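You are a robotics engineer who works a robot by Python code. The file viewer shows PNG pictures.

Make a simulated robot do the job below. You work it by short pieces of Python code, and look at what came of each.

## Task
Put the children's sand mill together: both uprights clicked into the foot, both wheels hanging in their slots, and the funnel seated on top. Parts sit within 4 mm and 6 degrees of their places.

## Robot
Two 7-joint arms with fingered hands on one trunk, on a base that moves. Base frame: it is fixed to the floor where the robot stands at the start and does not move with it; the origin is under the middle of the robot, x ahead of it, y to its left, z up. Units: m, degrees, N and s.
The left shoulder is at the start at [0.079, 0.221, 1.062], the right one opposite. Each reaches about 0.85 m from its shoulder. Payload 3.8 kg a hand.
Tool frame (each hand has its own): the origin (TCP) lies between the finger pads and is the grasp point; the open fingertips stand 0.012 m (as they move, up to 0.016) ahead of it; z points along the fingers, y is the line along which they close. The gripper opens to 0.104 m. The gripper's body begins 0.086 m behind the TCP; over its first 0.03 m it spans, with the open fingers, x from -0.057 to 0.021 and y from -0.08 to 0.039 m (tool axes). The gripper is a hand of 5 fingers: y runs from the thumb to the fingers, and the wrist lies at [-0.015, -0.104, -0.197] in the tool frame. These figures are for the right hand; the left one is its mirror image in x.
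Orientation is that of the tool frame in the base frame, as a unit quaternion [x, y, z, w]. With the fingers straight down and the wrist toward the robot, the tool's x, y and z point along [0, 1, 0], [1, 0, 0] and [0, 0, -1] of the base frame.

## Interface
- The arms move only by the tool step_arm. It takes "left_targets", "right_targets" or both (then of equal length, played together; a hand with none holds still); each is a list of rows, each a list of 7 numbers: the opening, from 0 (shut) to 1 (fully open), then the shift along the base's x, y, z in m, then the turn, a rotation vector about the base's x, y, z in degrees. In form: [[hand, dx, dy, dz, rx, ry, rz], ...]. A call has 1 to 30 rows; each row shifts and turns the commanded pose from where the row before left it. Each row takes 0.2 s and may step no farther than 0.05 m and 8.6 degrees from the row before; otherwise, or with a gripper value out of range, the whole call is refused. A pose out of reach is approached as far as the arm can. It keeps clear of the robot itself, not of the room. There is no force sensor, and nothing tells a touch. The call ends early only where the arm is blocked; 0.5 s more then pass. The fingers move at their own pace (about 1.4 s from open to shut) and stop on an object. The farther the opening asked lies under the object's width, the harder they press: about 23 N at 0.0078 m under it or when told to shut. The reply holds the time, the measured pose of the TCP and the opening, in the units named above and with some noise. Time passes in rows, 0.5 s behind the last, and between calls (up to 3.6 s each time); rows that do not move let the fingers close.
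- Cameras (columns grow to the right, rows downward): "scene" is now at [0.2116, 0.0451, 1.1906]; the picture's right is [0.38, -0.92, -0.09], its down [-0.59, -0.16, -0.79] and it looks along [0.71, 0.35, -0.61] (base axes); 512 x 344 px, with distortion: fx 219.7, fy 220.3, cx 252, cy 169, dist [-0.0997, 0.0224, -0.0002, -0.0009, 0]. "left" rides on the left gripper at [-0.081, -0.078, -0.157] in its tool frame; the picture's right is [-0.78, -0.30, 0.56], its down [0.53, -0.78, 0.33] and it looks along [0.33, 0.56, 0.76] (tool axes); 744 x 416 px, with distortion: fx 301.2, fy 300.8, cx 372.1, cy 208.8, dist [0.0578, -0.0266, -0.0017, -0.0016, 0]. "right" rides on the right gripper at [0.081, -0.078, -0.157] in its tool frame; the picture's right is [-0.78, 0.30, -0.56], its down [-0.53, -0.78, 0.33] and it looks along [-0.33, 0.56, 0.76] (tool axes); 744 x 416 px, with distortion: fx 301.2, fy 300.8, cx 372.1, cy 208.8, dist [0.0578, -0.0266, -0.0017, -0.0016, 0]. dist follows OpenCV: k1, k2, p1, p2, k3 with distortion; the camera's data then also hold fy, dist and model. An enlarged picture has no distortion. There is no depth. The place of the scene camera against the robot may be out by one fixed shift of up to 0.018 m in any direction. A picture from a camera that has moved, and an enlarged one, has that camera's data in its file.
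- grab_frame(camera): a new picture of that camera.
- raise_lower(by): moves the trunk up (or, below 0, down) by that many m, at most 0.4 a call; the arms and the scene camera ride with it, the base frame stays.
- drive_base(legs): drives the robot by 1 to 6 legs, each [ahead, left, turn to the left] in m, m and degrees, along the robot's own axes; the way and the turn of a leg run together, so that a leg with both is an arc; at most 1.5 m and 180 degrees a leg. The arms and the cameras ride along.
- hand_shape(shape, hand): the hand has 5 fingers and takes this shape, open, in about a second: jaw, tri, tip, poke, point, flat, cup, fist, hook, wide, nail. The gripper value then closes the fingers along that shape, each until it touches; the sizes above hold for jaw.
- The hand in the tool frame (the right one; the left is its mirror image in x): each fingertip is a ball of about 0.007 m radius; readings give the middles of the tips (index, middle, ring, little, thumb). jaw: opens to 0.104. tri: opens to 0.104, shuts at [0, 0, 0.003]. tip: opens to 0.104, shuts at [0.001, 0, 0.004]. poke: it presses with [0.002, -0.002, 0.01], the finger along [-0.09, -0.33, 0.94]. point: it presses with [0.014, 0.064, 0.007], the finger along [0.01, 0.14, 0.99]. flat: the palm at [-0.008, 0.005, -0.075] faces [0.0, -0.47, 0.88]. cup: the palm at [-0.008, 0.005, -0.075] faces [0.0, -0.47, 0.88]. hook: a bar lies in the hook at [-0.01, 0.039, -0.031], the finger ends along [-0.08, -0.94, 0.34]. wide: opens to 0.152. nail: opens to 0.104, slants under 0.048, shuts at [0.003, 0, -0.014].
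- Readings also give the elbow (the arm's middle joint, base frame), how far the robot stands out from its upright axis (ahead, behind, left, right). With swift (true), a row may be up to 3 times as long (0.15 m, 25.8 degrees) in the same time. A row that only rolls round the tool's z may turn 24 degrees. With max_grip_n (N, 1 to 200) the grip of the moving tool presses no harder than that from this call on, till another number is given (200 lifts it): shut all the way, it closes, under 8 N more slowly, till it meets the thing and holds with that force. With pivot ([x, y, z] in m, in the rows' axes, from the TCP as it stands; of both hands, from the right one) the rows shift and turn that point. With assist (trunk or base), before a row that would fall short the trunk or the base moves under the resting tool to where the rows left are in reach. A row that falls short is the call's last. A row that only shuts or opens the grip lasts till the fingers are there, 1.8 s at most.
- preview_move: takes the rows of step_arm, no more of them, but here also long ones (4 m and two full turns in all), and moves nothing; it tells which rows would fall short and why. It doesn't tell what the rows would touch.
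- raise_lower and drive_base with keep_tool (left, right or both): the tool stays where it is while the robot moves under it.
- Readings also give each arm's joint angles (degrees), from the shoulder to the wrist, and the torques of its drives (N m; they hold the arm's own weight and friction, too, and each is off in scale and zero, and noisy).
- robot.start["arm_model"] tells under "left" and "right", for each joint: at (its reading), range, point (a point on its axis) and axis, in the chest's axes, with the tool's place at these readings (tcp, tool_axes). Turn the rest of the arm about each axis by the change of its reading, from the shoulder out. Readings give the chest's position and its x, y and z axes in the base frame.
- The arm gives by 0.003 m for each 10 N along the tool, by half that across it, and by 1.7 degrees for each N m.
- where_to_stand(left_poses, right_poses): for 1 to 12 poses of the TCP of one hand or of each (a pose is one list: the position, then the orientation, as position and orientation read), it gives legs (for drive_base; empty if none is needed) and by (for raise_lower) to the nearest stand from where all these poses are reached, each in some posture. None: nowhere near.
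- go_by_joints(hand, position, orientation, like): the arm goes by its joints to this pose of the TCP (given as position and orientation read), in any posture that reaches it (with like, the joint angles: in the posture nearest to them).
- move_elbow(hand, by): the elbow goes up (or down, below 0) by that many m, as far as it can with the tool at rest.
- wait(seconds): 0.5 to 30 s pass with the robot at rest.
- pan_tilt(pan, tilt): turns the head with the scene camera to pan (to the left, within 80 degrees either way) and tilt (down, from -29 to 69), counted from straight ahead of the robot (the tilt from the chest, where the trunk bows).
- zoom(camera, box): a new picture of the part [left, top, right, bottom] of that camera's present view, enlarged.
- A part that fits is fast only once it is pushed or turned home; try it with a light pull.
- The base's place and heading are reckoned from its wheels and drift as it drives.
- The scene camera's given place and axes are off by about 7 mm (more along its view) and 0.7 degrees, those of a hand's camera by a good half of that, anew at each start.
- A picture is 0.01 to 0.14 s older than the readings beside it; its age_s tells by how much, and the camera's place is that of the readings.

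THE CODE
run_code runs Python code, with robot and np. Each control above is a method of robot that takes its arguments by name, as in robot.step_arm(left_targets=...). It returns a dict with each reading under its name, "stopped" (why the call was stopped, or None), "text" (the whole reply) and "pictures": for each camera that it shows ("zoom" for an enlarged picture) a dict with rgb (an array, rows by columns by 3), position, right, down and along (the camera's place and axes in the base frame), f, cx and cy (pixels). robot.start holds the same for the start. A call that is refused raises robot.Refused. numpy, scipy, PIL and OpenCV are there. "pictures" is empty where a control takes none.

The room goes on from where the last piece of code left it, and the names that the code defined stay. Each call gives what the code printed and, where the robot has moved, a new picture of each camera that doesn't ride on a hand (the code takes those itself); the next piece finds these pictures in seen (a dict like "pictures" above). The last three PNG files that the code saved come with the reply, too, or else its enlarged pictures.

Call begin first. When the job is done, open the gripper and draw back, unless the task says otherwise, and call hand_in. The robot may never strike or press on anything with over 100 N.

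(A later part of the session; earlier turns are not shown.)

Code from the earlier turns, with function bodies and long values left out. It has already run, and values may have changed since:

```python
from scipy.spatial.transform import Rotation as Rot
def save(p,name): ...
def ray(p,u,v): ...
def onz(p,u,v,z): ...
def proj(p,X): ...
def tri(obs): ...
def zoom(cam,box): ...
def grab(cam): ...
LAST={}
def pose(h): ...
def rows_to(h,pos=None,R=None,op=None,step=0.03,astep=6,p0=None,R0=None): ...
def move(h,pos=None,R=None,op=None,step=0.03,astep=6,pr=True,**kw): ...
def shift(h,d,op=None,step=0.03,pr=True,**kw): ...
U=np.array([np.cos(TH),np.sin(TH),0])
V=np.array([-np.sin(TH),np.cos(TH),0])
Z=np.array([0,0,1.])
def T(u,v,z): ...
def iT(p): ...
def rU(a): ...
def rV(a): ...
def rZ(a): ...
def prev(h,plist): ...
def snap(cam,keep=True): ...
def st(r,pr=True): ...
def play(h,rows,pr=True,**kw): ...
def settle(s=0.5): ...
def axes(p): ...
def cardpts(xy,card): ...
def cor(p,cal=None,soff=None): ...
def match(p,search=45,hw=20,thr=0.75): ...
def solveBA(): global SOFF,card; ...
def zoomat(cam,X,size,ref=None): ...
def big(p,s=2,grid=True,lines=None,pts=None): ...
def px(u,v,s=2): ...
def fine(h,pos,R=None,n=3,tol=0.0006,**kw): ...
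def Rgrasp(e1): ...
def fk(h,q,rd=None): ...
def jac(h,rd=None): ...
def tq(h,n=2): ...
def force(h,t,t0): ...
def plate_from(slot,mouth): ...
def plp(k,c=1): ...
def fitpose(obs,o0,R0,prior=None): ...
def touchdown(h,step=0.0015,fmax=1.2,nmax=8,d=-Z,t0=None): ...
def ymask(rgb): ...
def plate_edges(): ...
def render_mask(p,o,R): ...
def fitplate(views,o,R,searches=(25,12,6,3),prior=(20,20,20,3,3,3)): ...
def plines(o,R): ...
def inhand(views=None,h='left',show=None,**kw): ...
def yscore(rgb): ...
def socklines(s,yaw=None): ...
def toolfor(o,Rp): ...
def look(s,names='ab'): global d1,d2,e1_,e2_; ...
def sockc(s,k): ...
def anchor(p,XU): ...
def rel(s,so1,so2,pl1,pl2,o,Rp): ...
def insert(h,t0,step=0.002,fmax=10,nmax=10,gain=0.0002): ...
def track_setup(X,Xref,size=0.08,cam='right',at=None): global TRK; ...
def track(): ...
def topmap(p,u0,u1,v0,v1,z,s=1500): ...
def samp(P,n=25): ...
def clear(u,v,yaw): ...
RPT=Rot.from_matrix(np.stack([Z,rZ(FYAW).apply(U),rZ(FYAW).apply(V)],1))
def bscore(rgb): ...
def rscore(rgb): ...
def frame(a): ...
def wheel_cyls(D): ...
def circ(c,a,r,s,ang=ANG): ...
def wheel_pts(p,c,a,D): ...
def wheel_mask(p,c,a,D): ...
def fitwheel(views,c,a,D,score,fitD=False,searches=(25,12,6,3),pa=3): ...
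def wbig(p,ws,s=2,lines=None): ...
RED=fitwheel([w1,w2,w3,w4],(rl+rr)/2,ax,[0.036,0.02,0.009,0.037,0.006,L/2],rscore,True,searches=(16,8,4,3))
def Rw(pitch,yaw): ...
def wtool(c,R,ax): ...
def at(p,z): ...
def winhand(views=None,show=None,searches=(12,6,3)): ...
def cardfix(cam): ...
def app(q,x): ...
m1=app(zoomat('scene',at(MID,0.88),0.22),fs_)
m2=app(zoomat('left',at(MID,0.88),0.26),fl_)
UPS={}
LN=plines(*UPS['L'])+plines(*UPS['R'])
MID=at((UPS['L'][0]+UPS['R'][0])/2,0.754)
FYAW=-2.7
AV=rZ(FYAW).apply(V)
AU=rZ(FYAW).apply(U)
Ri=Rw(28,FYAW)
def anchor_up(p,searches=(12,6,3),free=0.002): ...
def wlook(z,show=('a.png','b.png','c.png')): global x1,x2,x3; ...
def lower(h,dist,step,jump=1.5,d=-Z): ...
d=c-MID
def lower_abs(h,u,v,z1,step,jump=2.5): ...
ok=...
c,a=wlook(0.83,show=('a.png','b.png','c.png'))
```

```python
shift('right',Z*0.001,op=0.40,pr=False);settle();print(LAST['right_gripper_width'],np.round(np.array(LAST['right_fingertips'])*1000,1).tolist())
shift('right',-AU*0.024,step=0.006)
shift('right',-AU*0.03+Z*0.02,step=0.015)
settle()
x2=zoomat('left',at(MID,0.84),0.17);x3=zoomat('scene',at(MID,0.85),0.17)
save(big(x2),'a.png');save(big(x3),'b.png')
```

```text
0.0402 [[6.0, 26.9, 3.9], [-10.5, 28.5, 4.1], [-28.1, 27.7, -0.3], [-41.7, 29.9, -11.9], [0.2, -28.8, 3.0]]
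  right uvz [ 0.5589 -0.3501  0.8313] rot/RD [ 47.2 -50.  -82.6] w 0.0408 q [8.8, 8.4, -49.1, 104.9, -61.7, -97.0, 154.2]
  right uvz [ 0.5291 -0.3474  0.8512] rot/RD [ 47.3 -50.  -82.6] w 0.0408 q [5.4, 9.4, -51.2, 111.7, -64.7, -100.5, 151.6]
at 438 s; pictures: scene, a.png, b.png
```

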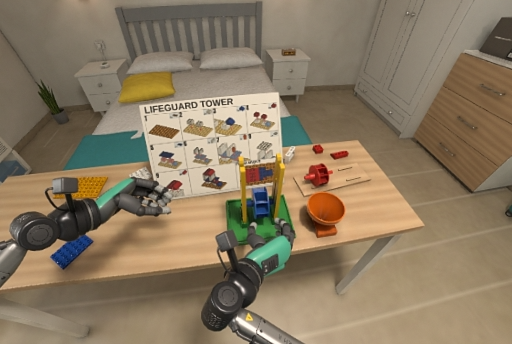

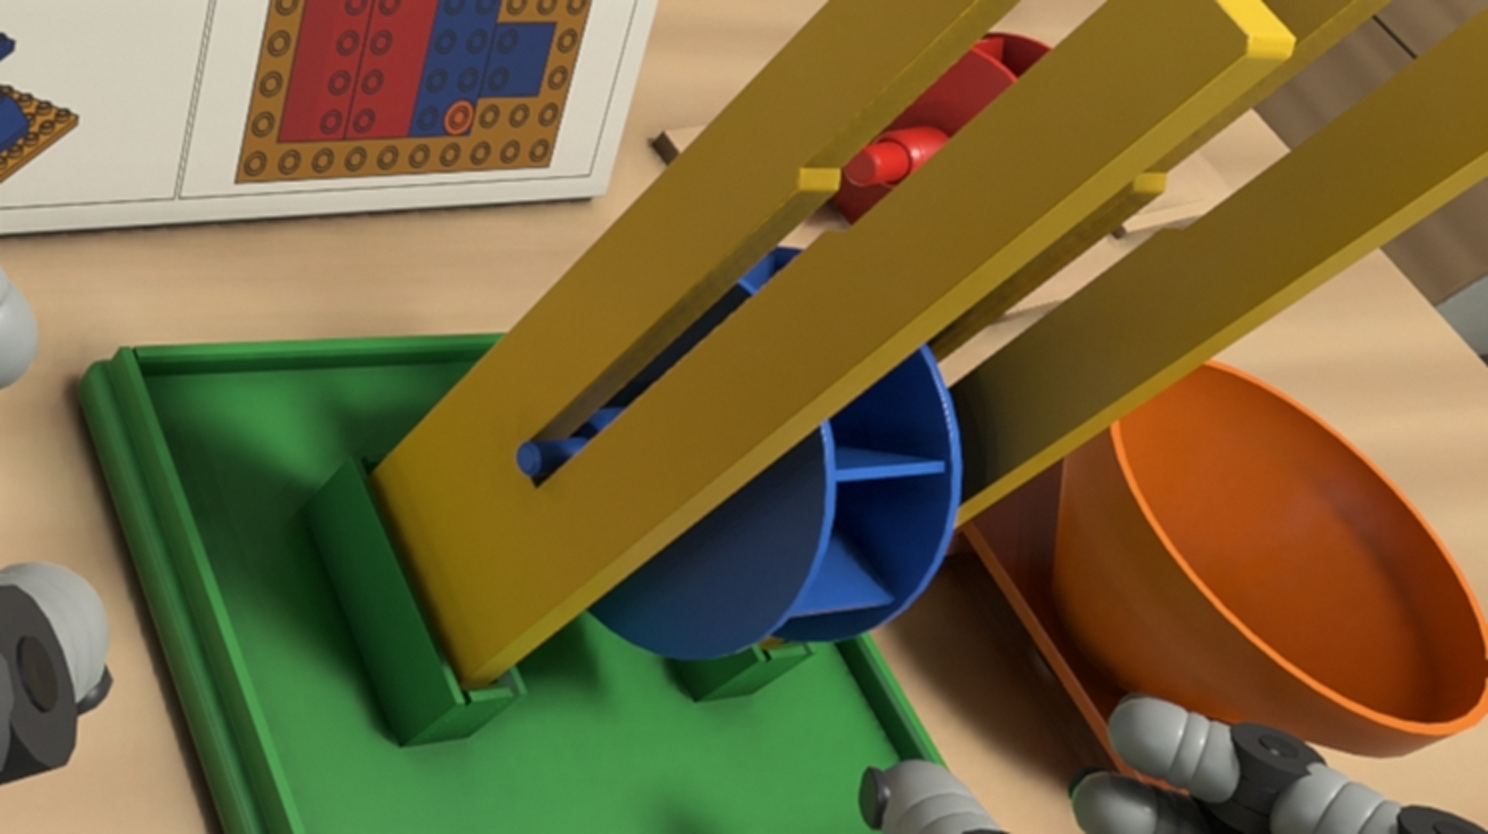

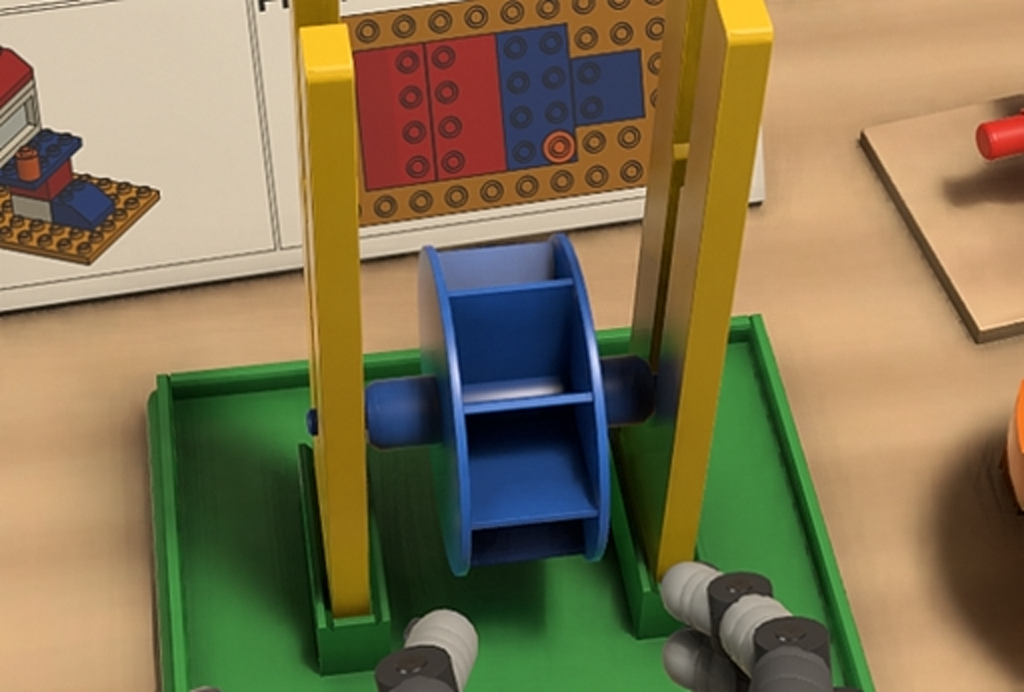

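```python
yr=np.degrees(np.arctan2(-iT(RED[1])[0],iT(RED[1])[1]));AXR=np.array([0.007,0,0.0285])
Rp_=Rw(84,yr);pg,_=wtool(RED[0],Rp_,AXR)
pl=[(T(.51,-0.36,1.0),Ri),(T(.58,-0.58,1.03),Rw(40,0)),(pg+Z*0.16,Rp_),(pg+Z*0.035,Rp_)]
if prev('right',pl+[(pg,Rp_)]):
    move('right',*pl[0]);move('right',*pl[1],op=0.58);move('right',*pl[2]);move('right',pg+Z*0.07,Rp_,step=0.02);settle()
t_,_,P_,A_=fk('right',LAST['right_joint angles']);print('wrist',iT(P_[5]),'axis',iT(A_[5]))
v1=zoomat('right',RED[0]+Z*0.015,0.16);v2=zoomat('left',T(.64,-0.45,.98),0.3)
R2=fitwheel([v1],*RED[:3],rscore,searches=(12,6,3));print(iT(R2[0]),iT(R2[1]),R2[3])
save(wbig(v1,[R2[:3]]),'a.png');save(big(v2),'b.png')
```

```text
every row is in reach
  right uvz [ 0.5102 -0.3627  0.999 ] rot/RD [ 47.2 -49.7 -82.6] w 0.0408 q [10.1, 3.3, -50.1, 132.4, -71.3, -109.9, 123.8]
  right uvz [ 0.5821 -0.5784  1.0304] rot/RD [ 39.4 -39.2 -83.6] w 0.0593 q [15.1, 13.2, -1.9, 137.6, -28.0, -100.5, 96.0]
  right uvz [ 0.7096 -0.5787  0.9721] rot/RD [  5.1  -4.1 -83.5] w 0.0593 q [55.7, 10.7, -10.6, 76.8, -22.9, -113.6, 74.3]
  right uvz [ 0.7091 -0.5784  0.8803] rot/RD [  4.5  -4.3 -83.5] w 0.0593 q [47.4, 10.4, -11.4, 73.6, -22.3, -104.2, 81.2]
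wrist [ 0.6628 -0.4777  1.0732] axis [-0.1235 -0.8052  0.5801]
[ 0.7205 -0.5761  0.7822] [-0.105   0.9945  0.0009] {'n': [150], 'med': 0.47}
at 446 s; pictures: scene, a.png, b.png
```

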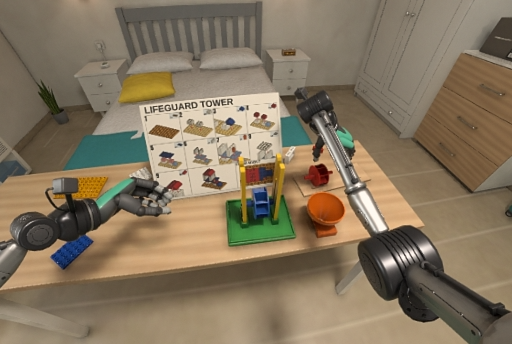

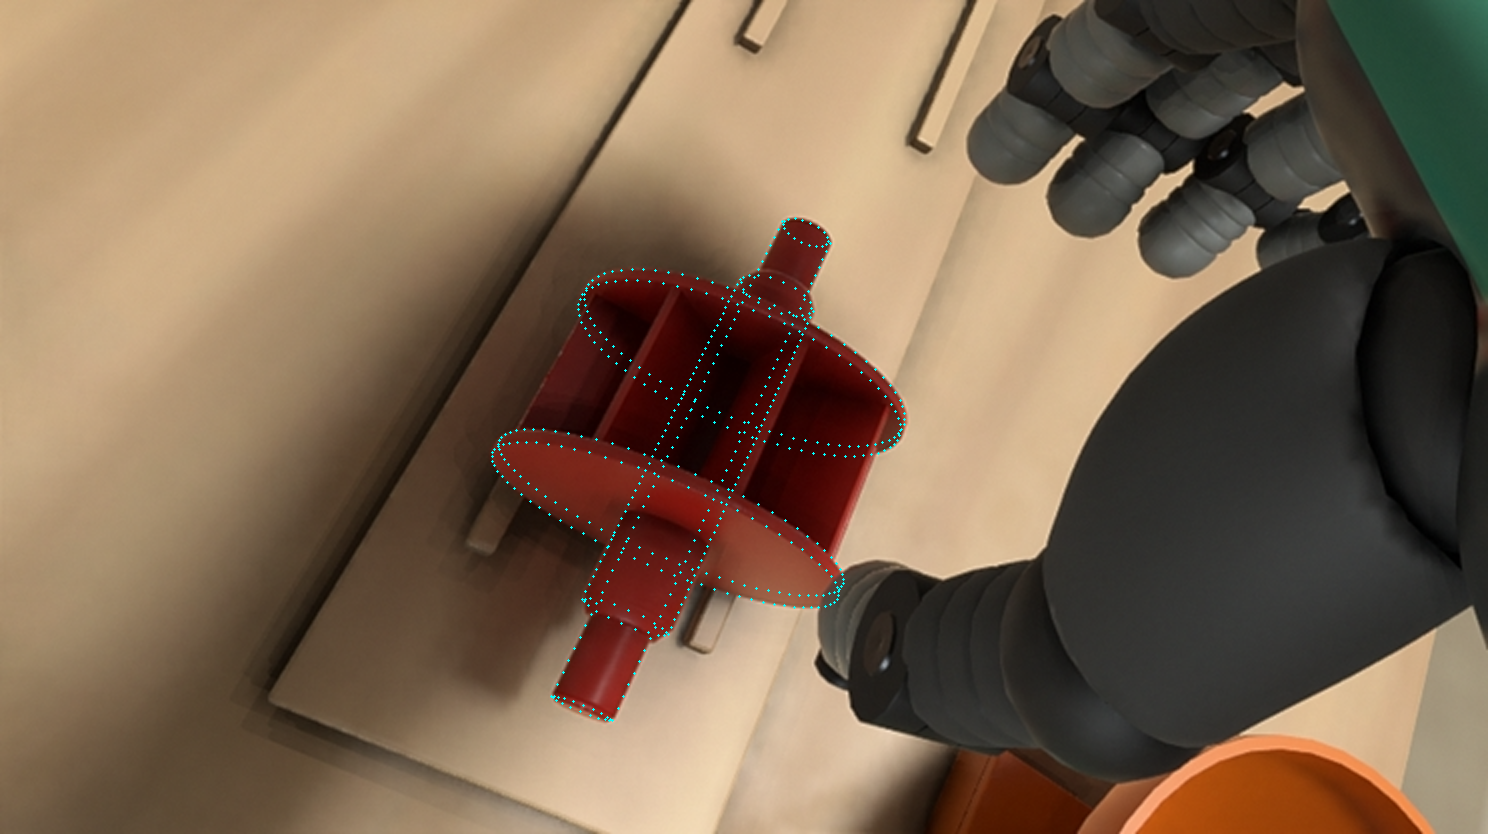

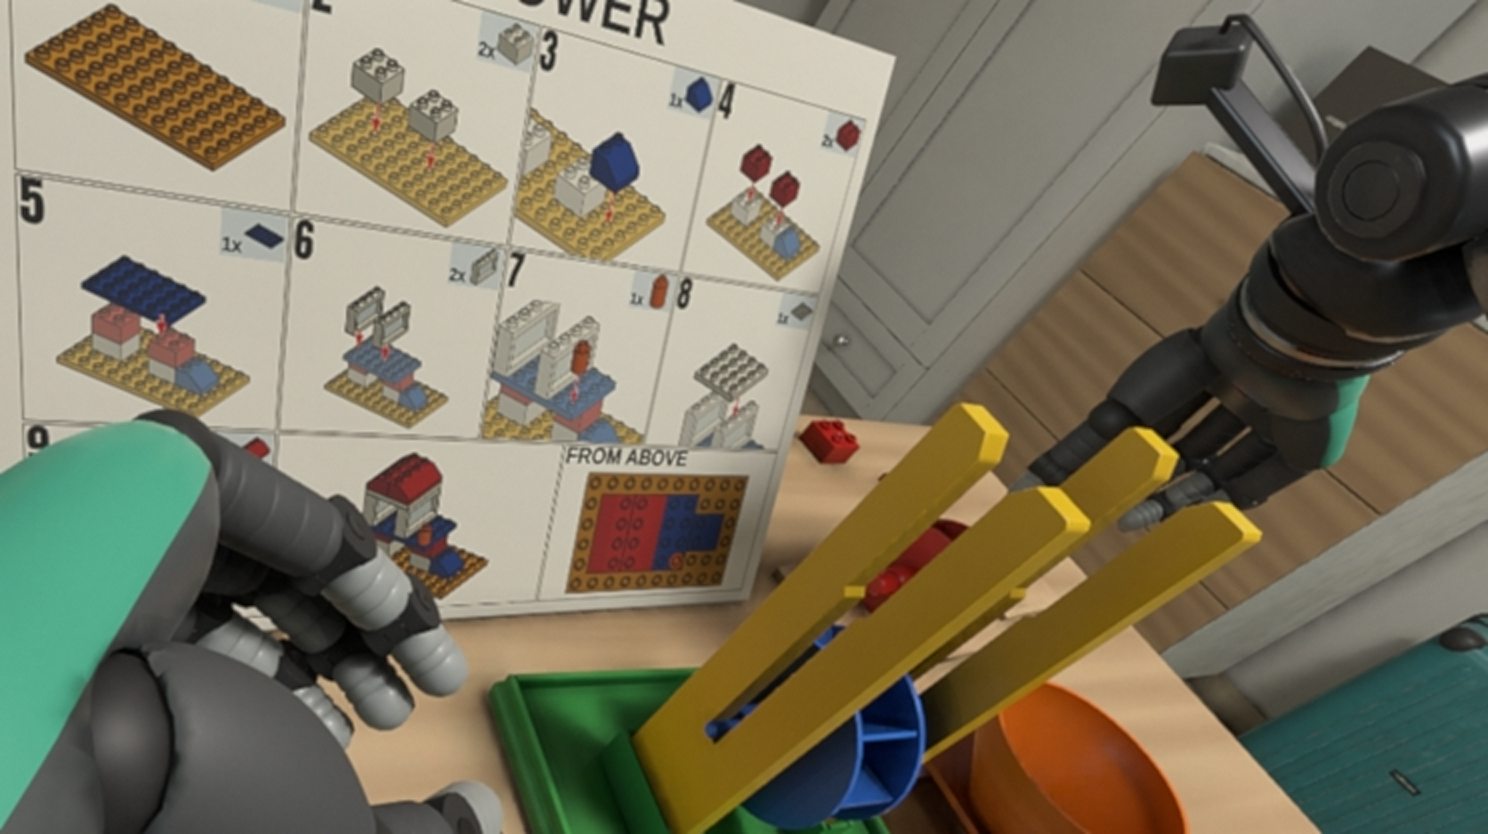

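```python
cr=(R2[0]+RED[0])/2;pg,_=wtool(cr,Rp_,AXR);g=iT(pg)
ok=lower_abs('right',g[0],g[1],g[2],0.012,jump=3)
t_,_,P_,A_=fk('right',LAST['right_joint angles']);print('wrist',iT(P_[5]),'elbow',iT(LAST['right_elbow']))
if ok:
    fine('right',pg,Rp_,n=1,tol=0.002);t0=tq('right')
    shift('right',[0,0,0],op=0.42,pr=False)
    shift('right',[0,0,0],op=0.0,pr=False,max_grip_n=12);t=tq('right',1)
    print(LAST['right_gripper_width'],force('right',t,t0).round(1),np.round(np.array(LAST['right_fingertips'])*1000,1).tolist())
    WH=dict(c=AXR.copy(),a=np.array([0,-1.,0]),D=RED[2],score=rscore)
    winhand()
    shift('right',[0,0,0.02],step=0.005);settle()
    winhand();settle(2);winhand(show=['a.png'])
```

```text
[ 0.7103 -0.5791  0.8666] dF [-0.1  0.1  0.2] F [-0.1  0.1  0.2]
    [ 0.7117 -0.5775  0.8575] dF [ 0.2 -0.2 -0.2] F [ 0.1 -0.1  0.1]
    [ 0.7116 -0.5781  0.845 ] dF [-0.  -0.1 -0.4] F [ 0.1 -0.1 -0.3]
    [ 0.7096 -0.5772  0.8338] dF [ 0.1 -0.2  0.2] F [ 0.2 -0.4 -0.1]
    [ 0.7106 -0.579   0.8216] dF [ 0.1  0.5 -0.1] F [ 0.2  0.2 -0.3]
    [ 0.7114 -0.5775  0.8115] dF [-0.  -0.   0.6] F [0.2 0.2 0.4]
wrist [ 0.6648 -0.4773  1.0058] elbow [ 0.3423 -0.5087  0.9629]
  fine right [ 0.7104 -0.5769  0.8091] err mm [-0.3  1.  -1. ] [ 0.07 -0.31  0.04] w 0.0593
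0.0315 [-0.   0.1 -0.1] [[5.6, 22.7, 4.2], [-10.8, 23.6, 4.0], [-28.2, 16.5, -0.1], [-41.7, 19.3, -11.5], [-0.2, -23.1, 3.5]]
t 461.4 w 0.0315 wheel in tool [ 8.   0.  26.8] axis deg [ 0.26 -0.7 ] {'n': [128], 'med': 0.49}
  right uvz [ 0.7092 -0.5752  0.828 ] rot/RD [  5.1  -4.7 -83.4] w 0.0314 q [43.9, 9.3, -10.9, 70.1, -22.9, -97.8, 84.9]
t 463.2 w 0.0314 wheel in tool [ 6.8  0.3 27.3] axis deg [ 0.35 -1.17] {'n': [130], 'med': 0.62}
t 465.2 w 0.0314 wheel in tool [ 6.9  0.2 27.3] axis deg [ 0.36 -1.03] {'n': [132], 'med': 0.64}
at 465 s; pictures: scene, a.png
```

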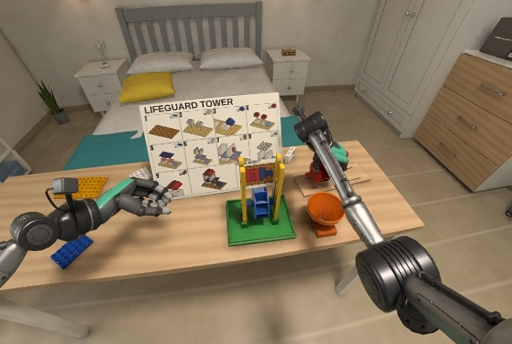

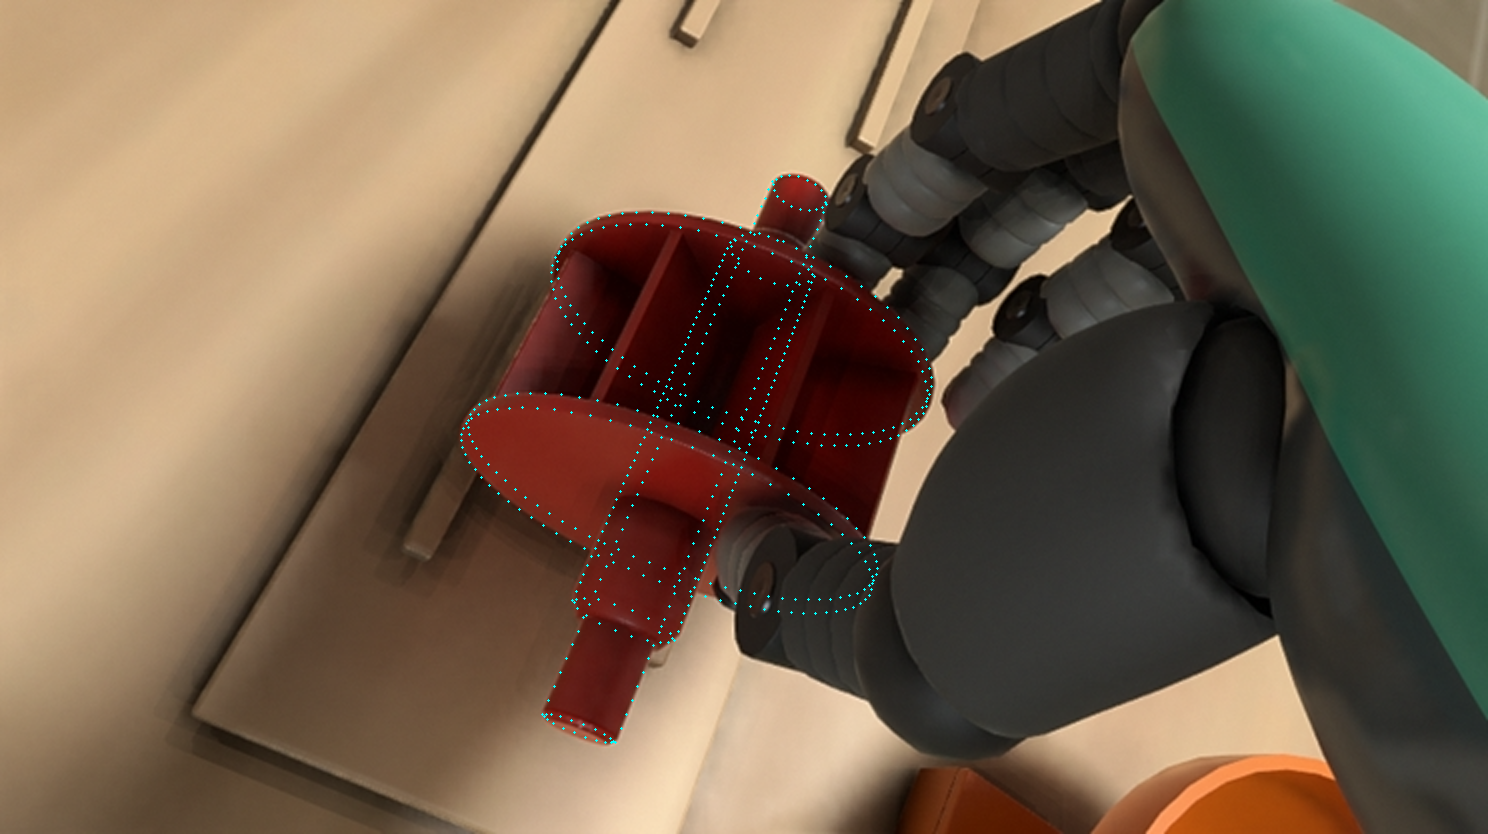

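```python
shift('right',Z*0.11,step=0.025,pr=False)
move('right',*wtool(T(.70,-0.60,.99),Rw(50,3),WH['c']),step=0.025);settle()
def measure_up():
    global UPS,LN,MID,FYAW,AU,AV,m1,m2
    fs_,fl_=cardfix('scene'),cardfix('left')
    m1=app(zoomat('scene',at(MID,0.88),0.22),fs_);m2=app(zoomat('left',at(MID,0.88),0.26),fl_)
    for k in'LR':
        o,Rp,info=fitplate([m1,m2],*UPS[k],searches=(10,5,3),prior=(20,20,20,30,30,30));UPS[k]=(o,Rp)
        print(k,iT(o),iT(o+Rp.apply([0.2225,0,0])),iT((Rp*RPT.inv()).as_rotvec(degrees=True)),info)
    LN=plines(*UPS['L'])+plines(*UPS['R'])
    tp={k:UPS[k][0]+UPS[k][1].apply([0.16,0,0]) for k in'LR'}
    MID=at((tp['L']+tp['R'])/2,0.754);d=iT(tp['L']-tp['R']);FYAW=float(np.degrees(np.arctan2(-d[0],d[1])));AV=rZ(FYAW).apply(V);AU=rZ(FYAW).apply(U);print(iT(MID),FYAW)
measure_up()
Ri=Rw(22,FYAW)
pl=[wtool(T(.66,-0.55,1.04),Rw(32,0),WH['c']),wtool(at(MID,1.04)+AV*0.002,Ri,WH['c']),wtool(at(MID,0.995)+AV*0.002,Ri,WH['c']),wtool(at(MID,0.91)+AV*0.002,Ri,WH['c'])]
if prev('right',pl):
    move('right',*pl[0],step=0.025);move('right',*pl[1],step=0.025)
    c,a=wlook(1.025,show=('a.png','b.png','c.png'))
```

```text
right uvz [ 0.6776 -0.6004  1.0078] rot/RD [ 31.9 -30.2 -83. ] w 0.0319 q [32.2, 14.3, -2.1, 112.2, -21.8, -98.3, 90.1]
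scene 150 fix mm [ 0.1 -0.1 -0.3] deg [ 0.01  0.02 -0.02]
left 131 fix mm [-0.  -0.3 -1.3] deg [ 0.05  0.01 -0.03]
L [ 0.6142 -0.3095  0.754 ] [ 0.6142 -0.3083  0.9765] [-0.3212  0.0016 -1.035 ] {'n': [250, 314], 'med': 0.37, 'bias': array([-0.36, -1.56])}
R [ 0.6106 -0.3995  0.7535] [ 0.6108 -0.3975  0.976 ] [-0.5047  0.066   0.0077] {'n': [12, 214], 'med': 0.3, 'bias': array([-0.17, -1.38])}
[ 0.6125 -0.3534  0.754 ] -2.224495719159807
every row is in reach
  right uvz [ 0.6308 -0.5502  1.0479] rot/RD [ 45.6 -45.1 -81.7] w 0.0319 q [21.2, 11.4, -8.3, 129.5, -33.2, -94.2, 104.1]
  right uvz [ 0.586  -0.3506  1.0446] rot/RD [ 51.9 -54.1 -80.4] w 0.0317 q [22.9, -1.0, -44.5, 121.8, -65.7, -105.5, 124.9]
anchor left 362 [-0.2 -0.2 -1.5]
anchor scene 34 [ 0.4 -0.6  0.6]
t 472.8 w 0.0317 wheel in tool [ 6.8 -0.6 28.5] axis deg [0.6  0.07] {'n': [111], 'med': 0.35}
wheel vs slots: along u 0.5  along v 0.1  z 1.0410; pin ends (L,R) du [0.7 0.4] dz [ 0.3 -0.3] {'n': [73, 102], 'med': 0.56} right cam err [-2.1 -2.1  0.8]
at 473 s; pictures: scene, a.png, b.png, c.png
```

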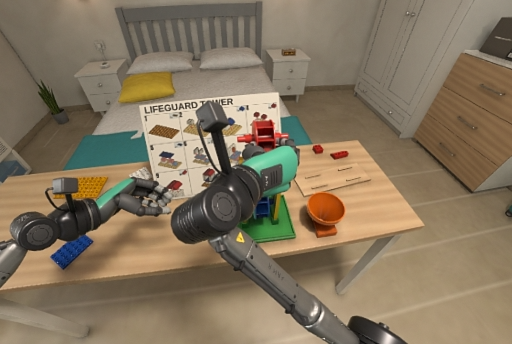

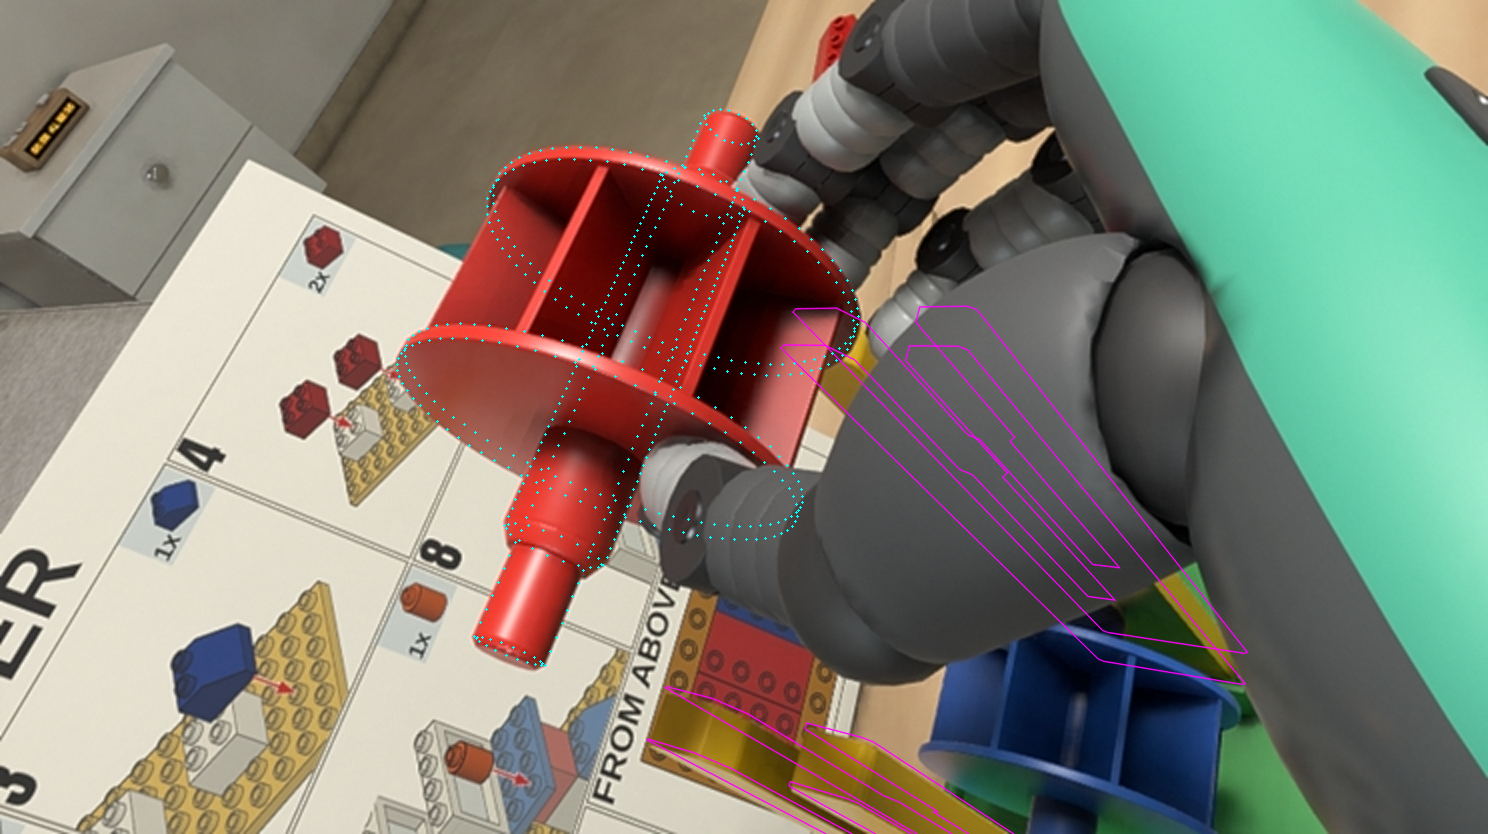

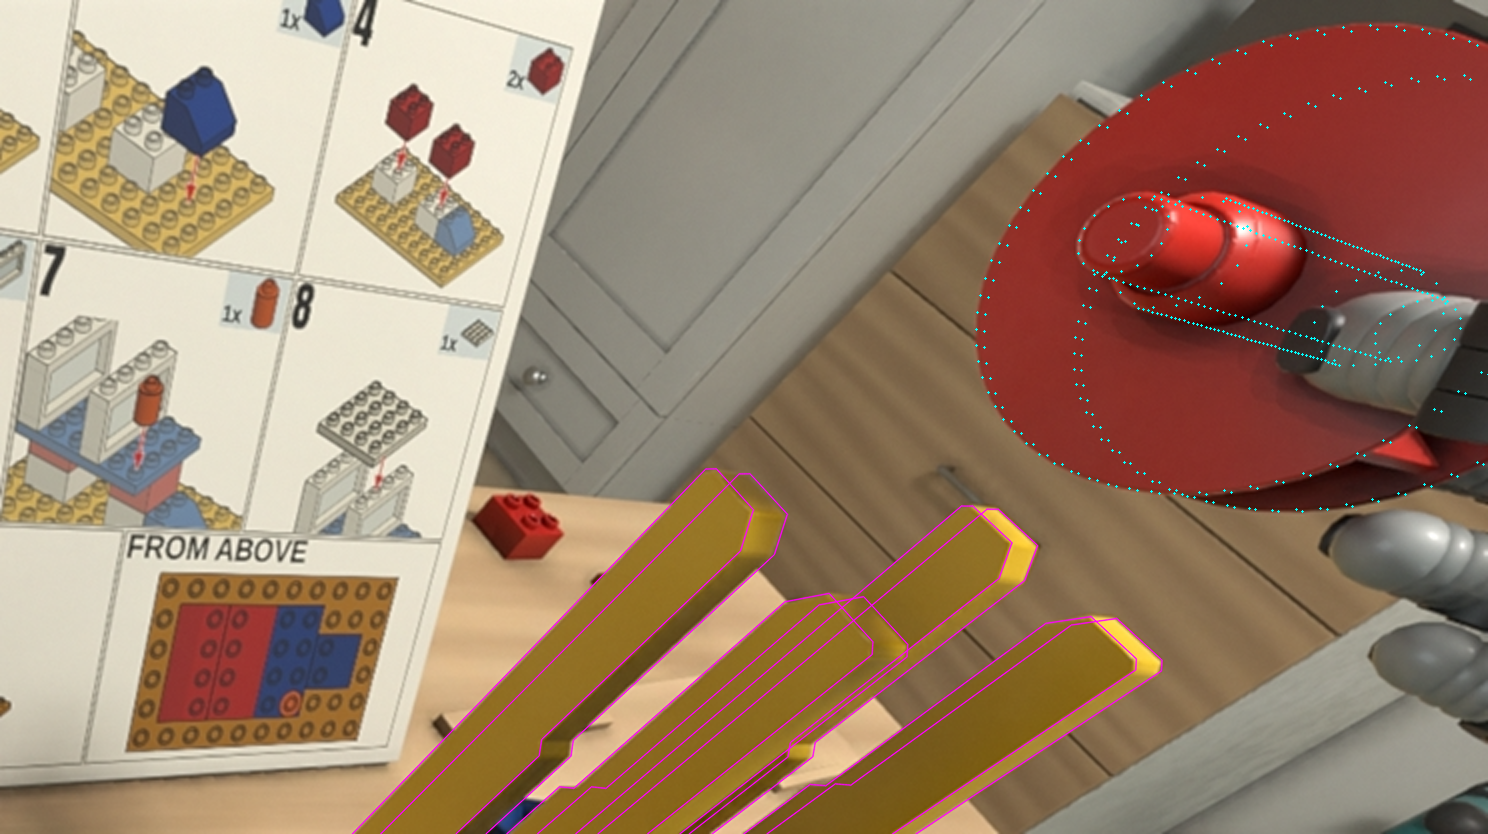

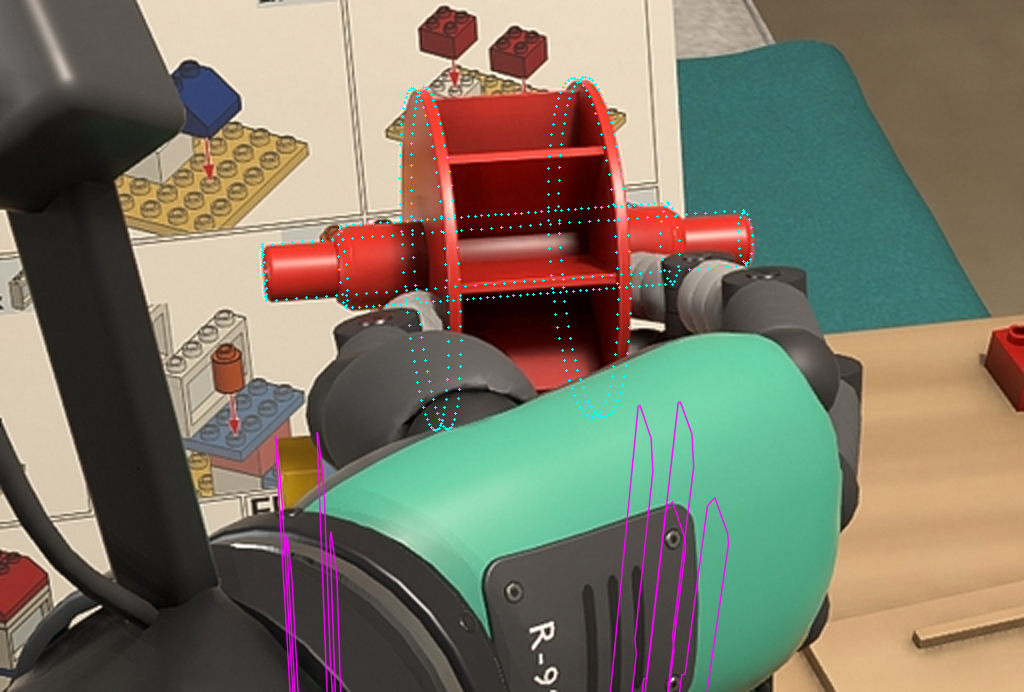

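```python
save(big(m1,lines=LN),'a.png');save(big(m2,lines=LN),'b.png')
oL,RL=UPS['L']
o,Rp,info=fitplate([m1,m2],oL-AV*0.0859,RL,searches=(16,10,5,3),prior=(20,20,20,30,30,30));print(iT(o),iT(o+Rp.apply([0.2225,0,0])),info)
save((yscore(m1['rgb'])*255).astype(np.uint8),'c.png')
```

```text
[ 0.6106 -0.3995  0.7535] [ 0.6108 -0.3975  0.976 ] {'n': [12, 214], 'med': 0.3, 'bias': array([-0.16, -1.38])}
at 473 s; pictures: a.png, b.png, c.png
```

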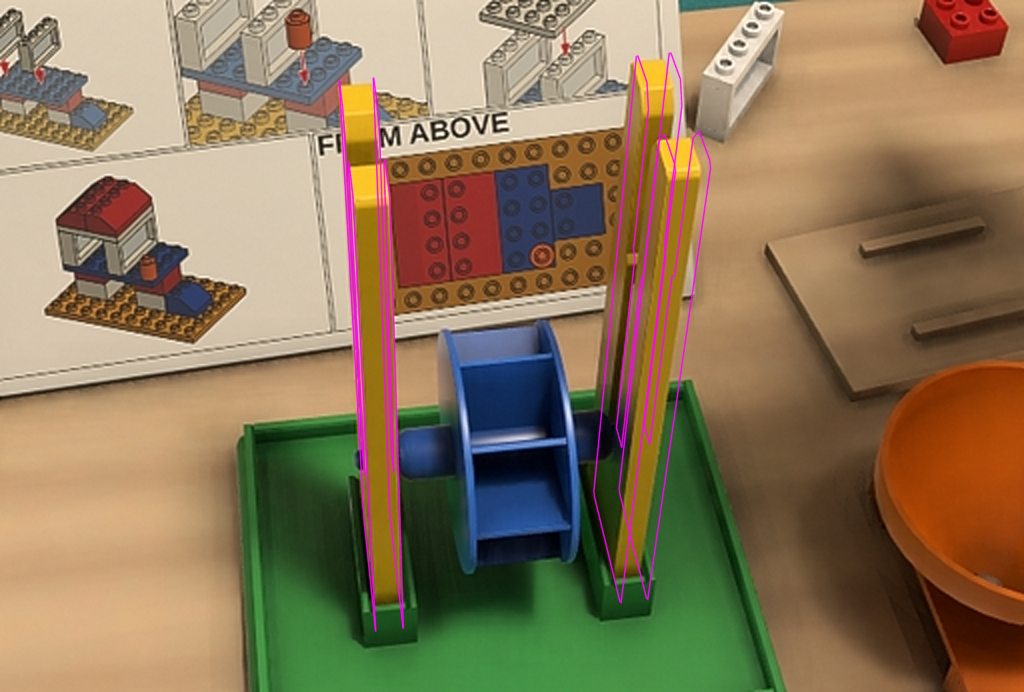

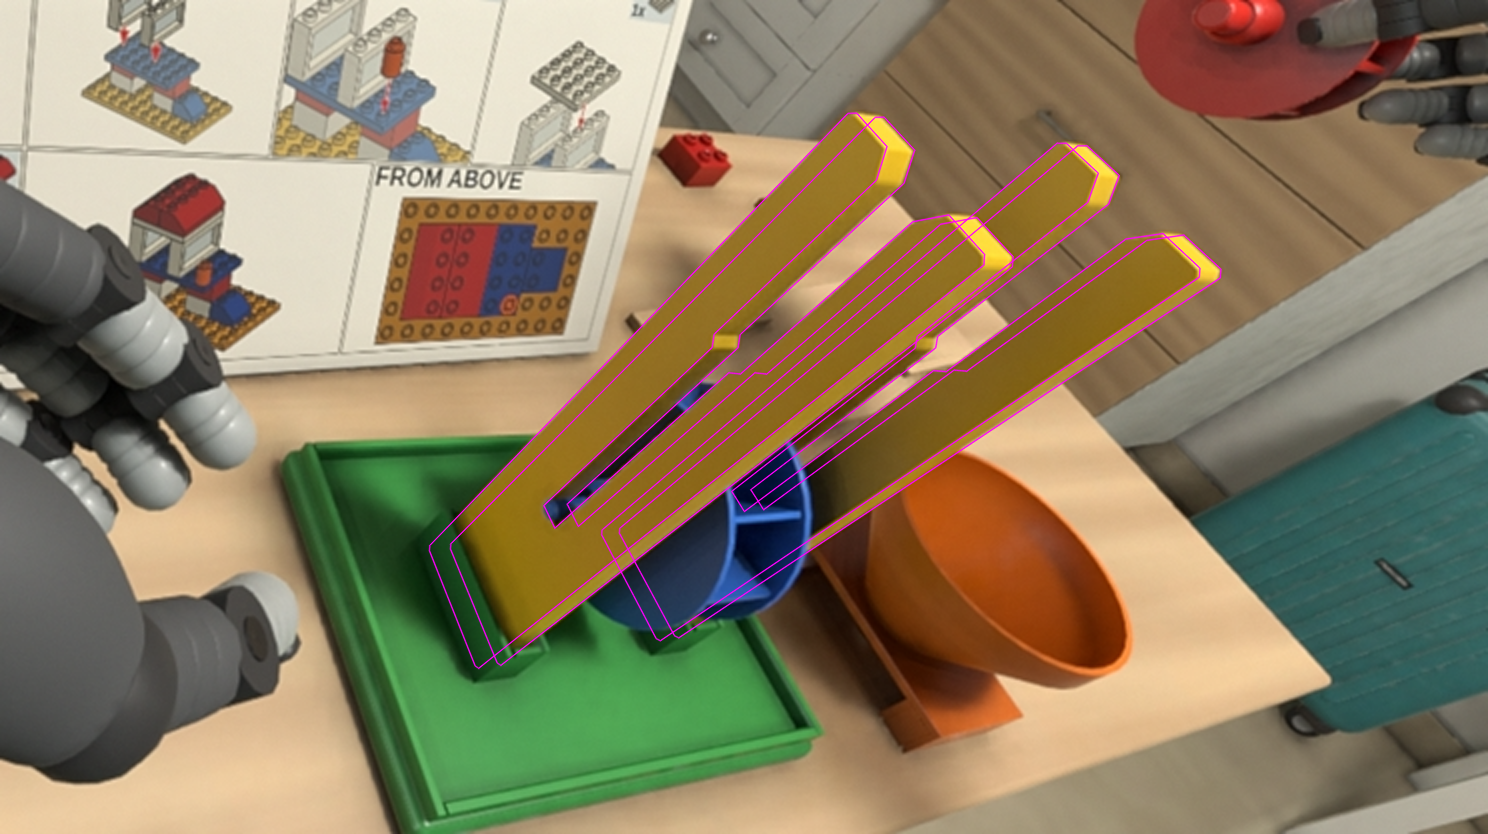

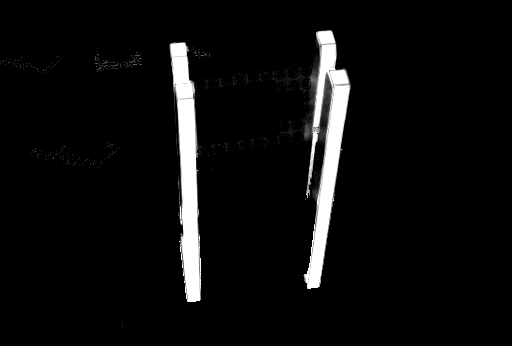

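```python
FYAW=-3.3;AV=rZ(FYAW).apply(V);AU=rZ(FYAW).apply(U);RPT=Rot.from_matrix(np.stack([Z,AU,AV],1))
UPS={'L':(T(.6142,-0.3090,.754),RPT)};UPS['R']=(UPS['L'][0]-AV*0.0859,RPT);MID=(UPS['L'][0]+UPS['R'][0])/2;LN=plines(*UPS['L'])+plines(*UPS['R'])
d=c-MID;p,R=pose('right')
Rn=Rot.align_vectors([AV],[a])[0]*R
move('right',c-AU*(d@AU)-AV*(d@AV)-Z*(c[2]-0.990)-Rn.apply(R.inv().apply(c-p)),Rn,step=0.012)
c,a=wlook(0.99)
```

```text
right uvz [ 0.5862 -0.3483  0.9922] rot/RD [ 51.2 -55.  -80.8] w 0.0315 q [18.0, 1.1, -45.5, 117.5, -66.7, -102.3, 133.3]
anchor left 384 [-0.6  0.2 -1.4]
no anchor
t 474.7 w 0.0315 wheel in tool [ 7.8 -0.7 28.6] axis deg [-0.92 -0.59] {'n': [100], 'med': 0.34}
wheel vs slots: along u 0.9  along v 0.5  z 0.9896; pin ends (L,R) du [0.4 1.4] dz [-1.1  1.1] {'n': [83, 122], 'med': 0.6} right cam err [-2.9 -2.   0.9]
at 475 s; pictures: scene, a.png, b.png, c.png
```

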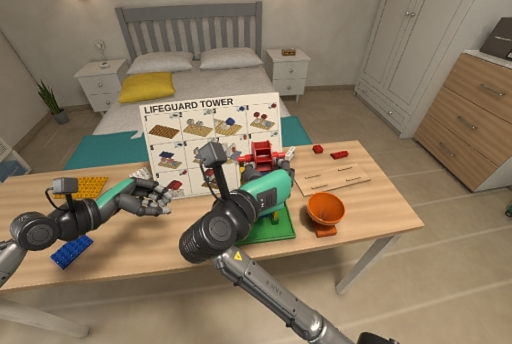

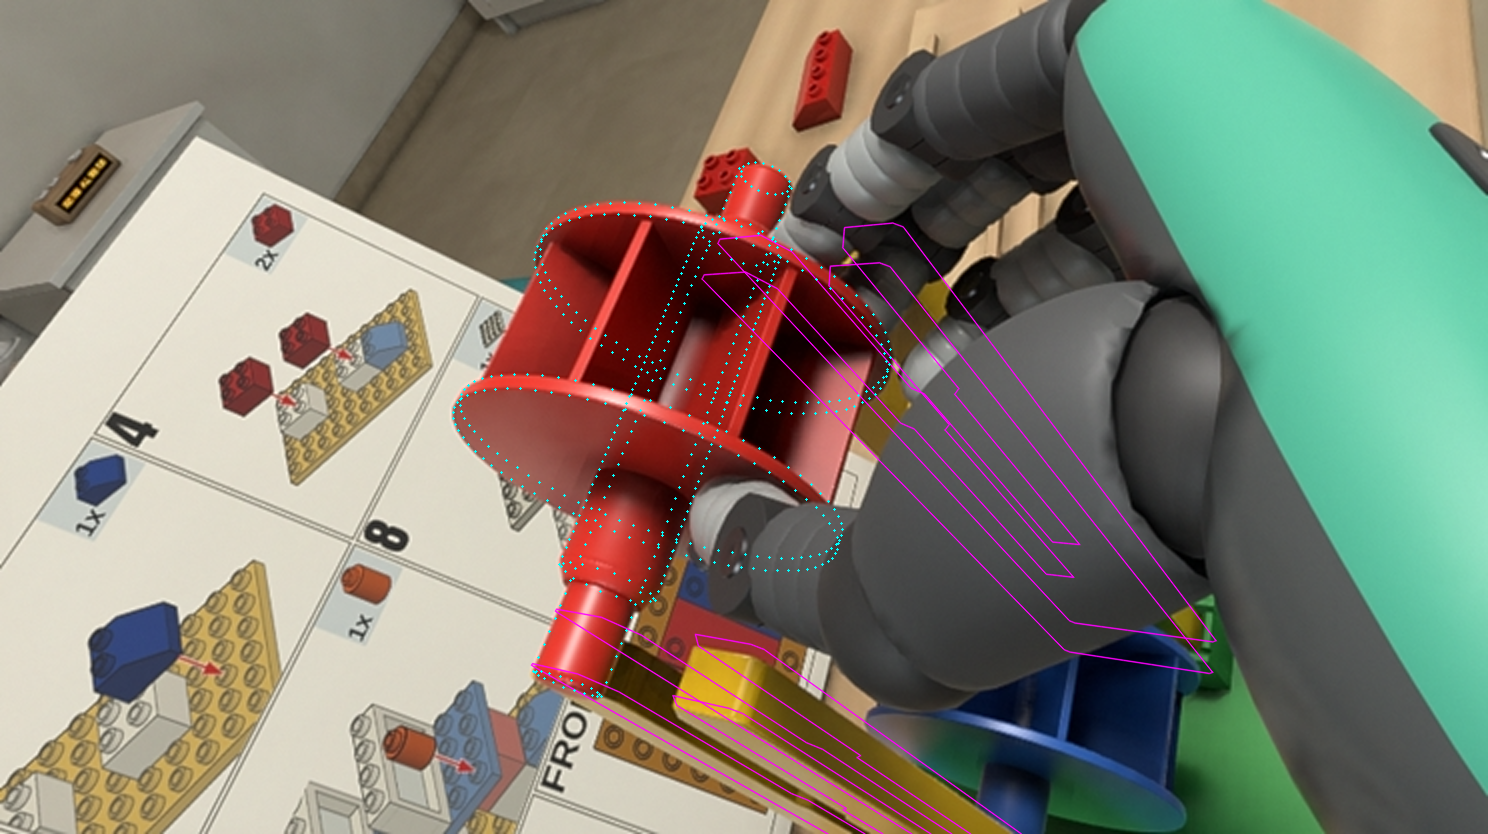

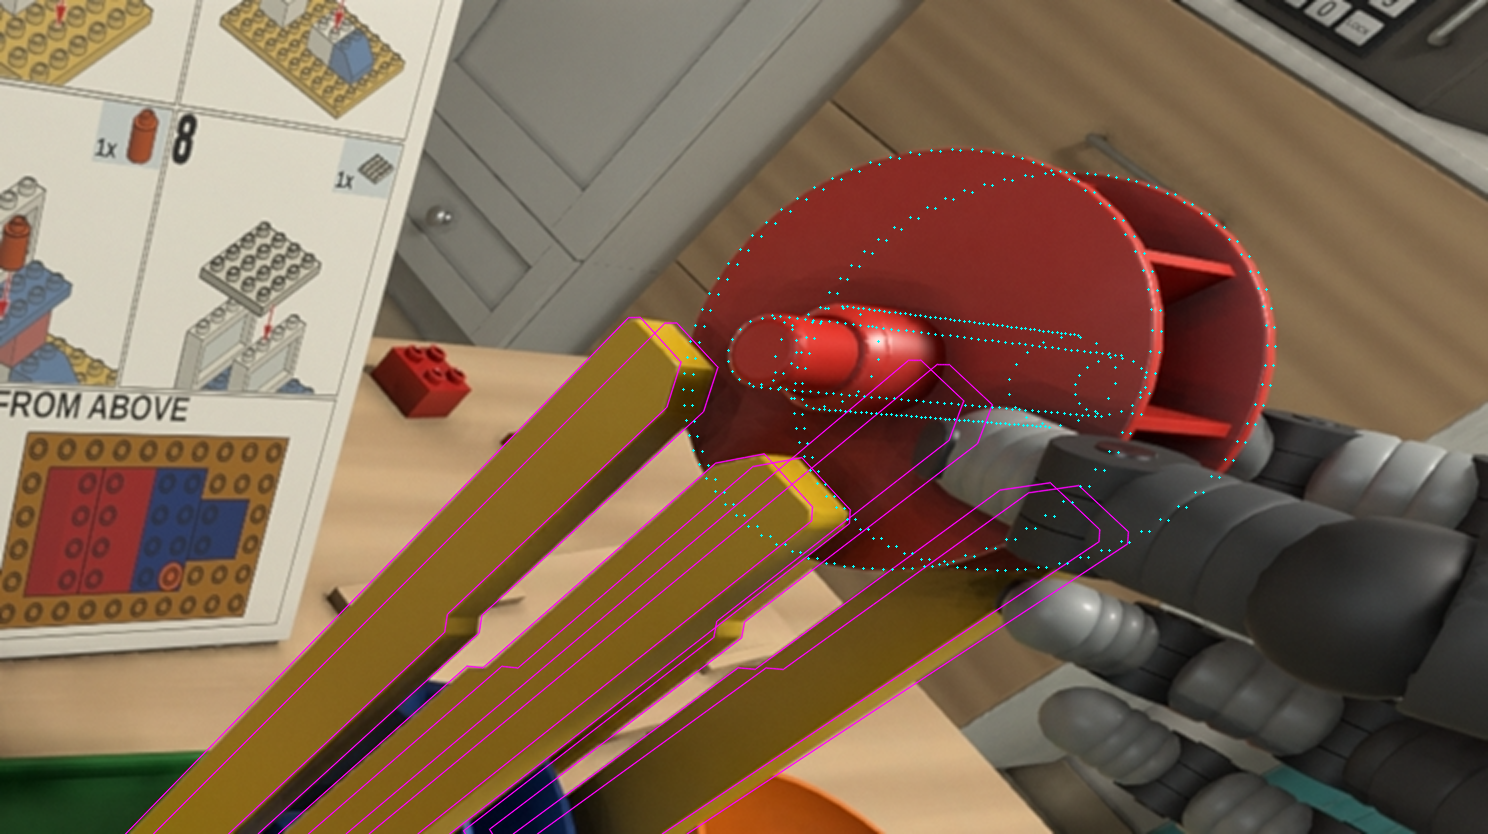

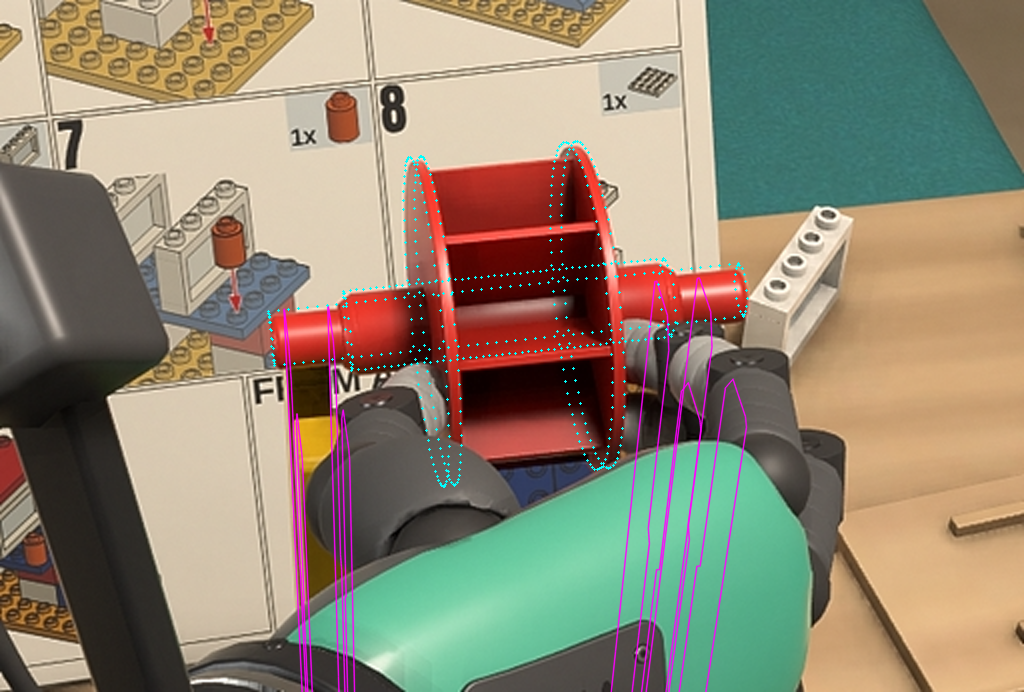

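```python
p,R=pose('right')
move('right',T(.5853,-0.3488,0.990),rU(1.0)*R)
ok=lower_abs('right',0.5853,-0.3488,0.966,0.004,jump=2.5)
c,a=wlook(0.965,show=('a.png','b.png','c.png'))
```

```text
right uvz [ 0.5856 -0.3498  0.9907] rot/RD [ 52.  -54.4 -81.5] w 0.032 q [17.3, 1.3, -45.1, 118.1, -66.1, -102.0, 134.0]
    [ 0.5852 -0.3479  0.9869] dF [ 0.9 -0.4 -0.4] F [ 0.9 -0.4 -0.4]
    [ 0.5864 -0.3496  0.983 ] dF [ 0.2 -0.2  0.3] F [ 1.  -0.6 -0.1]
    [ 0.5849 -0.3488  0.9803] dF [-1.   1.   0.4] F [0.  0.4 0.2]
    [ 0.5844 -0.3483  0.9777] dF [ 0.2 -0.1 -0.2] F [0.2 0.3 0.1]
    [ 0.5843 -0.3496  0.9734] dF [ 0.7 -0.6 -0.5] F [ 1.  -0.3 -0.5]
    [ 0.5845 -0.349   0.9675] dF [-0.6  0.5  0.5] F [0.4 0.3 0. ]
    [ 0.5855 -0.3483  0.9665] dF [ 0.8 -0.3 -0.3] F [ 1.2  0.  -0.2]
anchor left 357 [ 0.  -0.3 -1.8]
anchor scene 91 [0.7 0.3 0.5]
t 484.4 w 0.0316 wheel in tool [ 6.6 -0.9 27.9] axis deg [ 0.26 -0.75] {'n': [97], 'med': 0.43}
wheel vs slots: along u 0.5  along v 0.3  z 0.9636; pin ends (L,R) du [0.4 0.6] dz [ 0.4 -0.4] {'n': [73, 111], 'med': 0.52} right cam err [-2.9 -2.7  2. ]
at 484 s; pictures: scene, a.png, b.png, c.png
```

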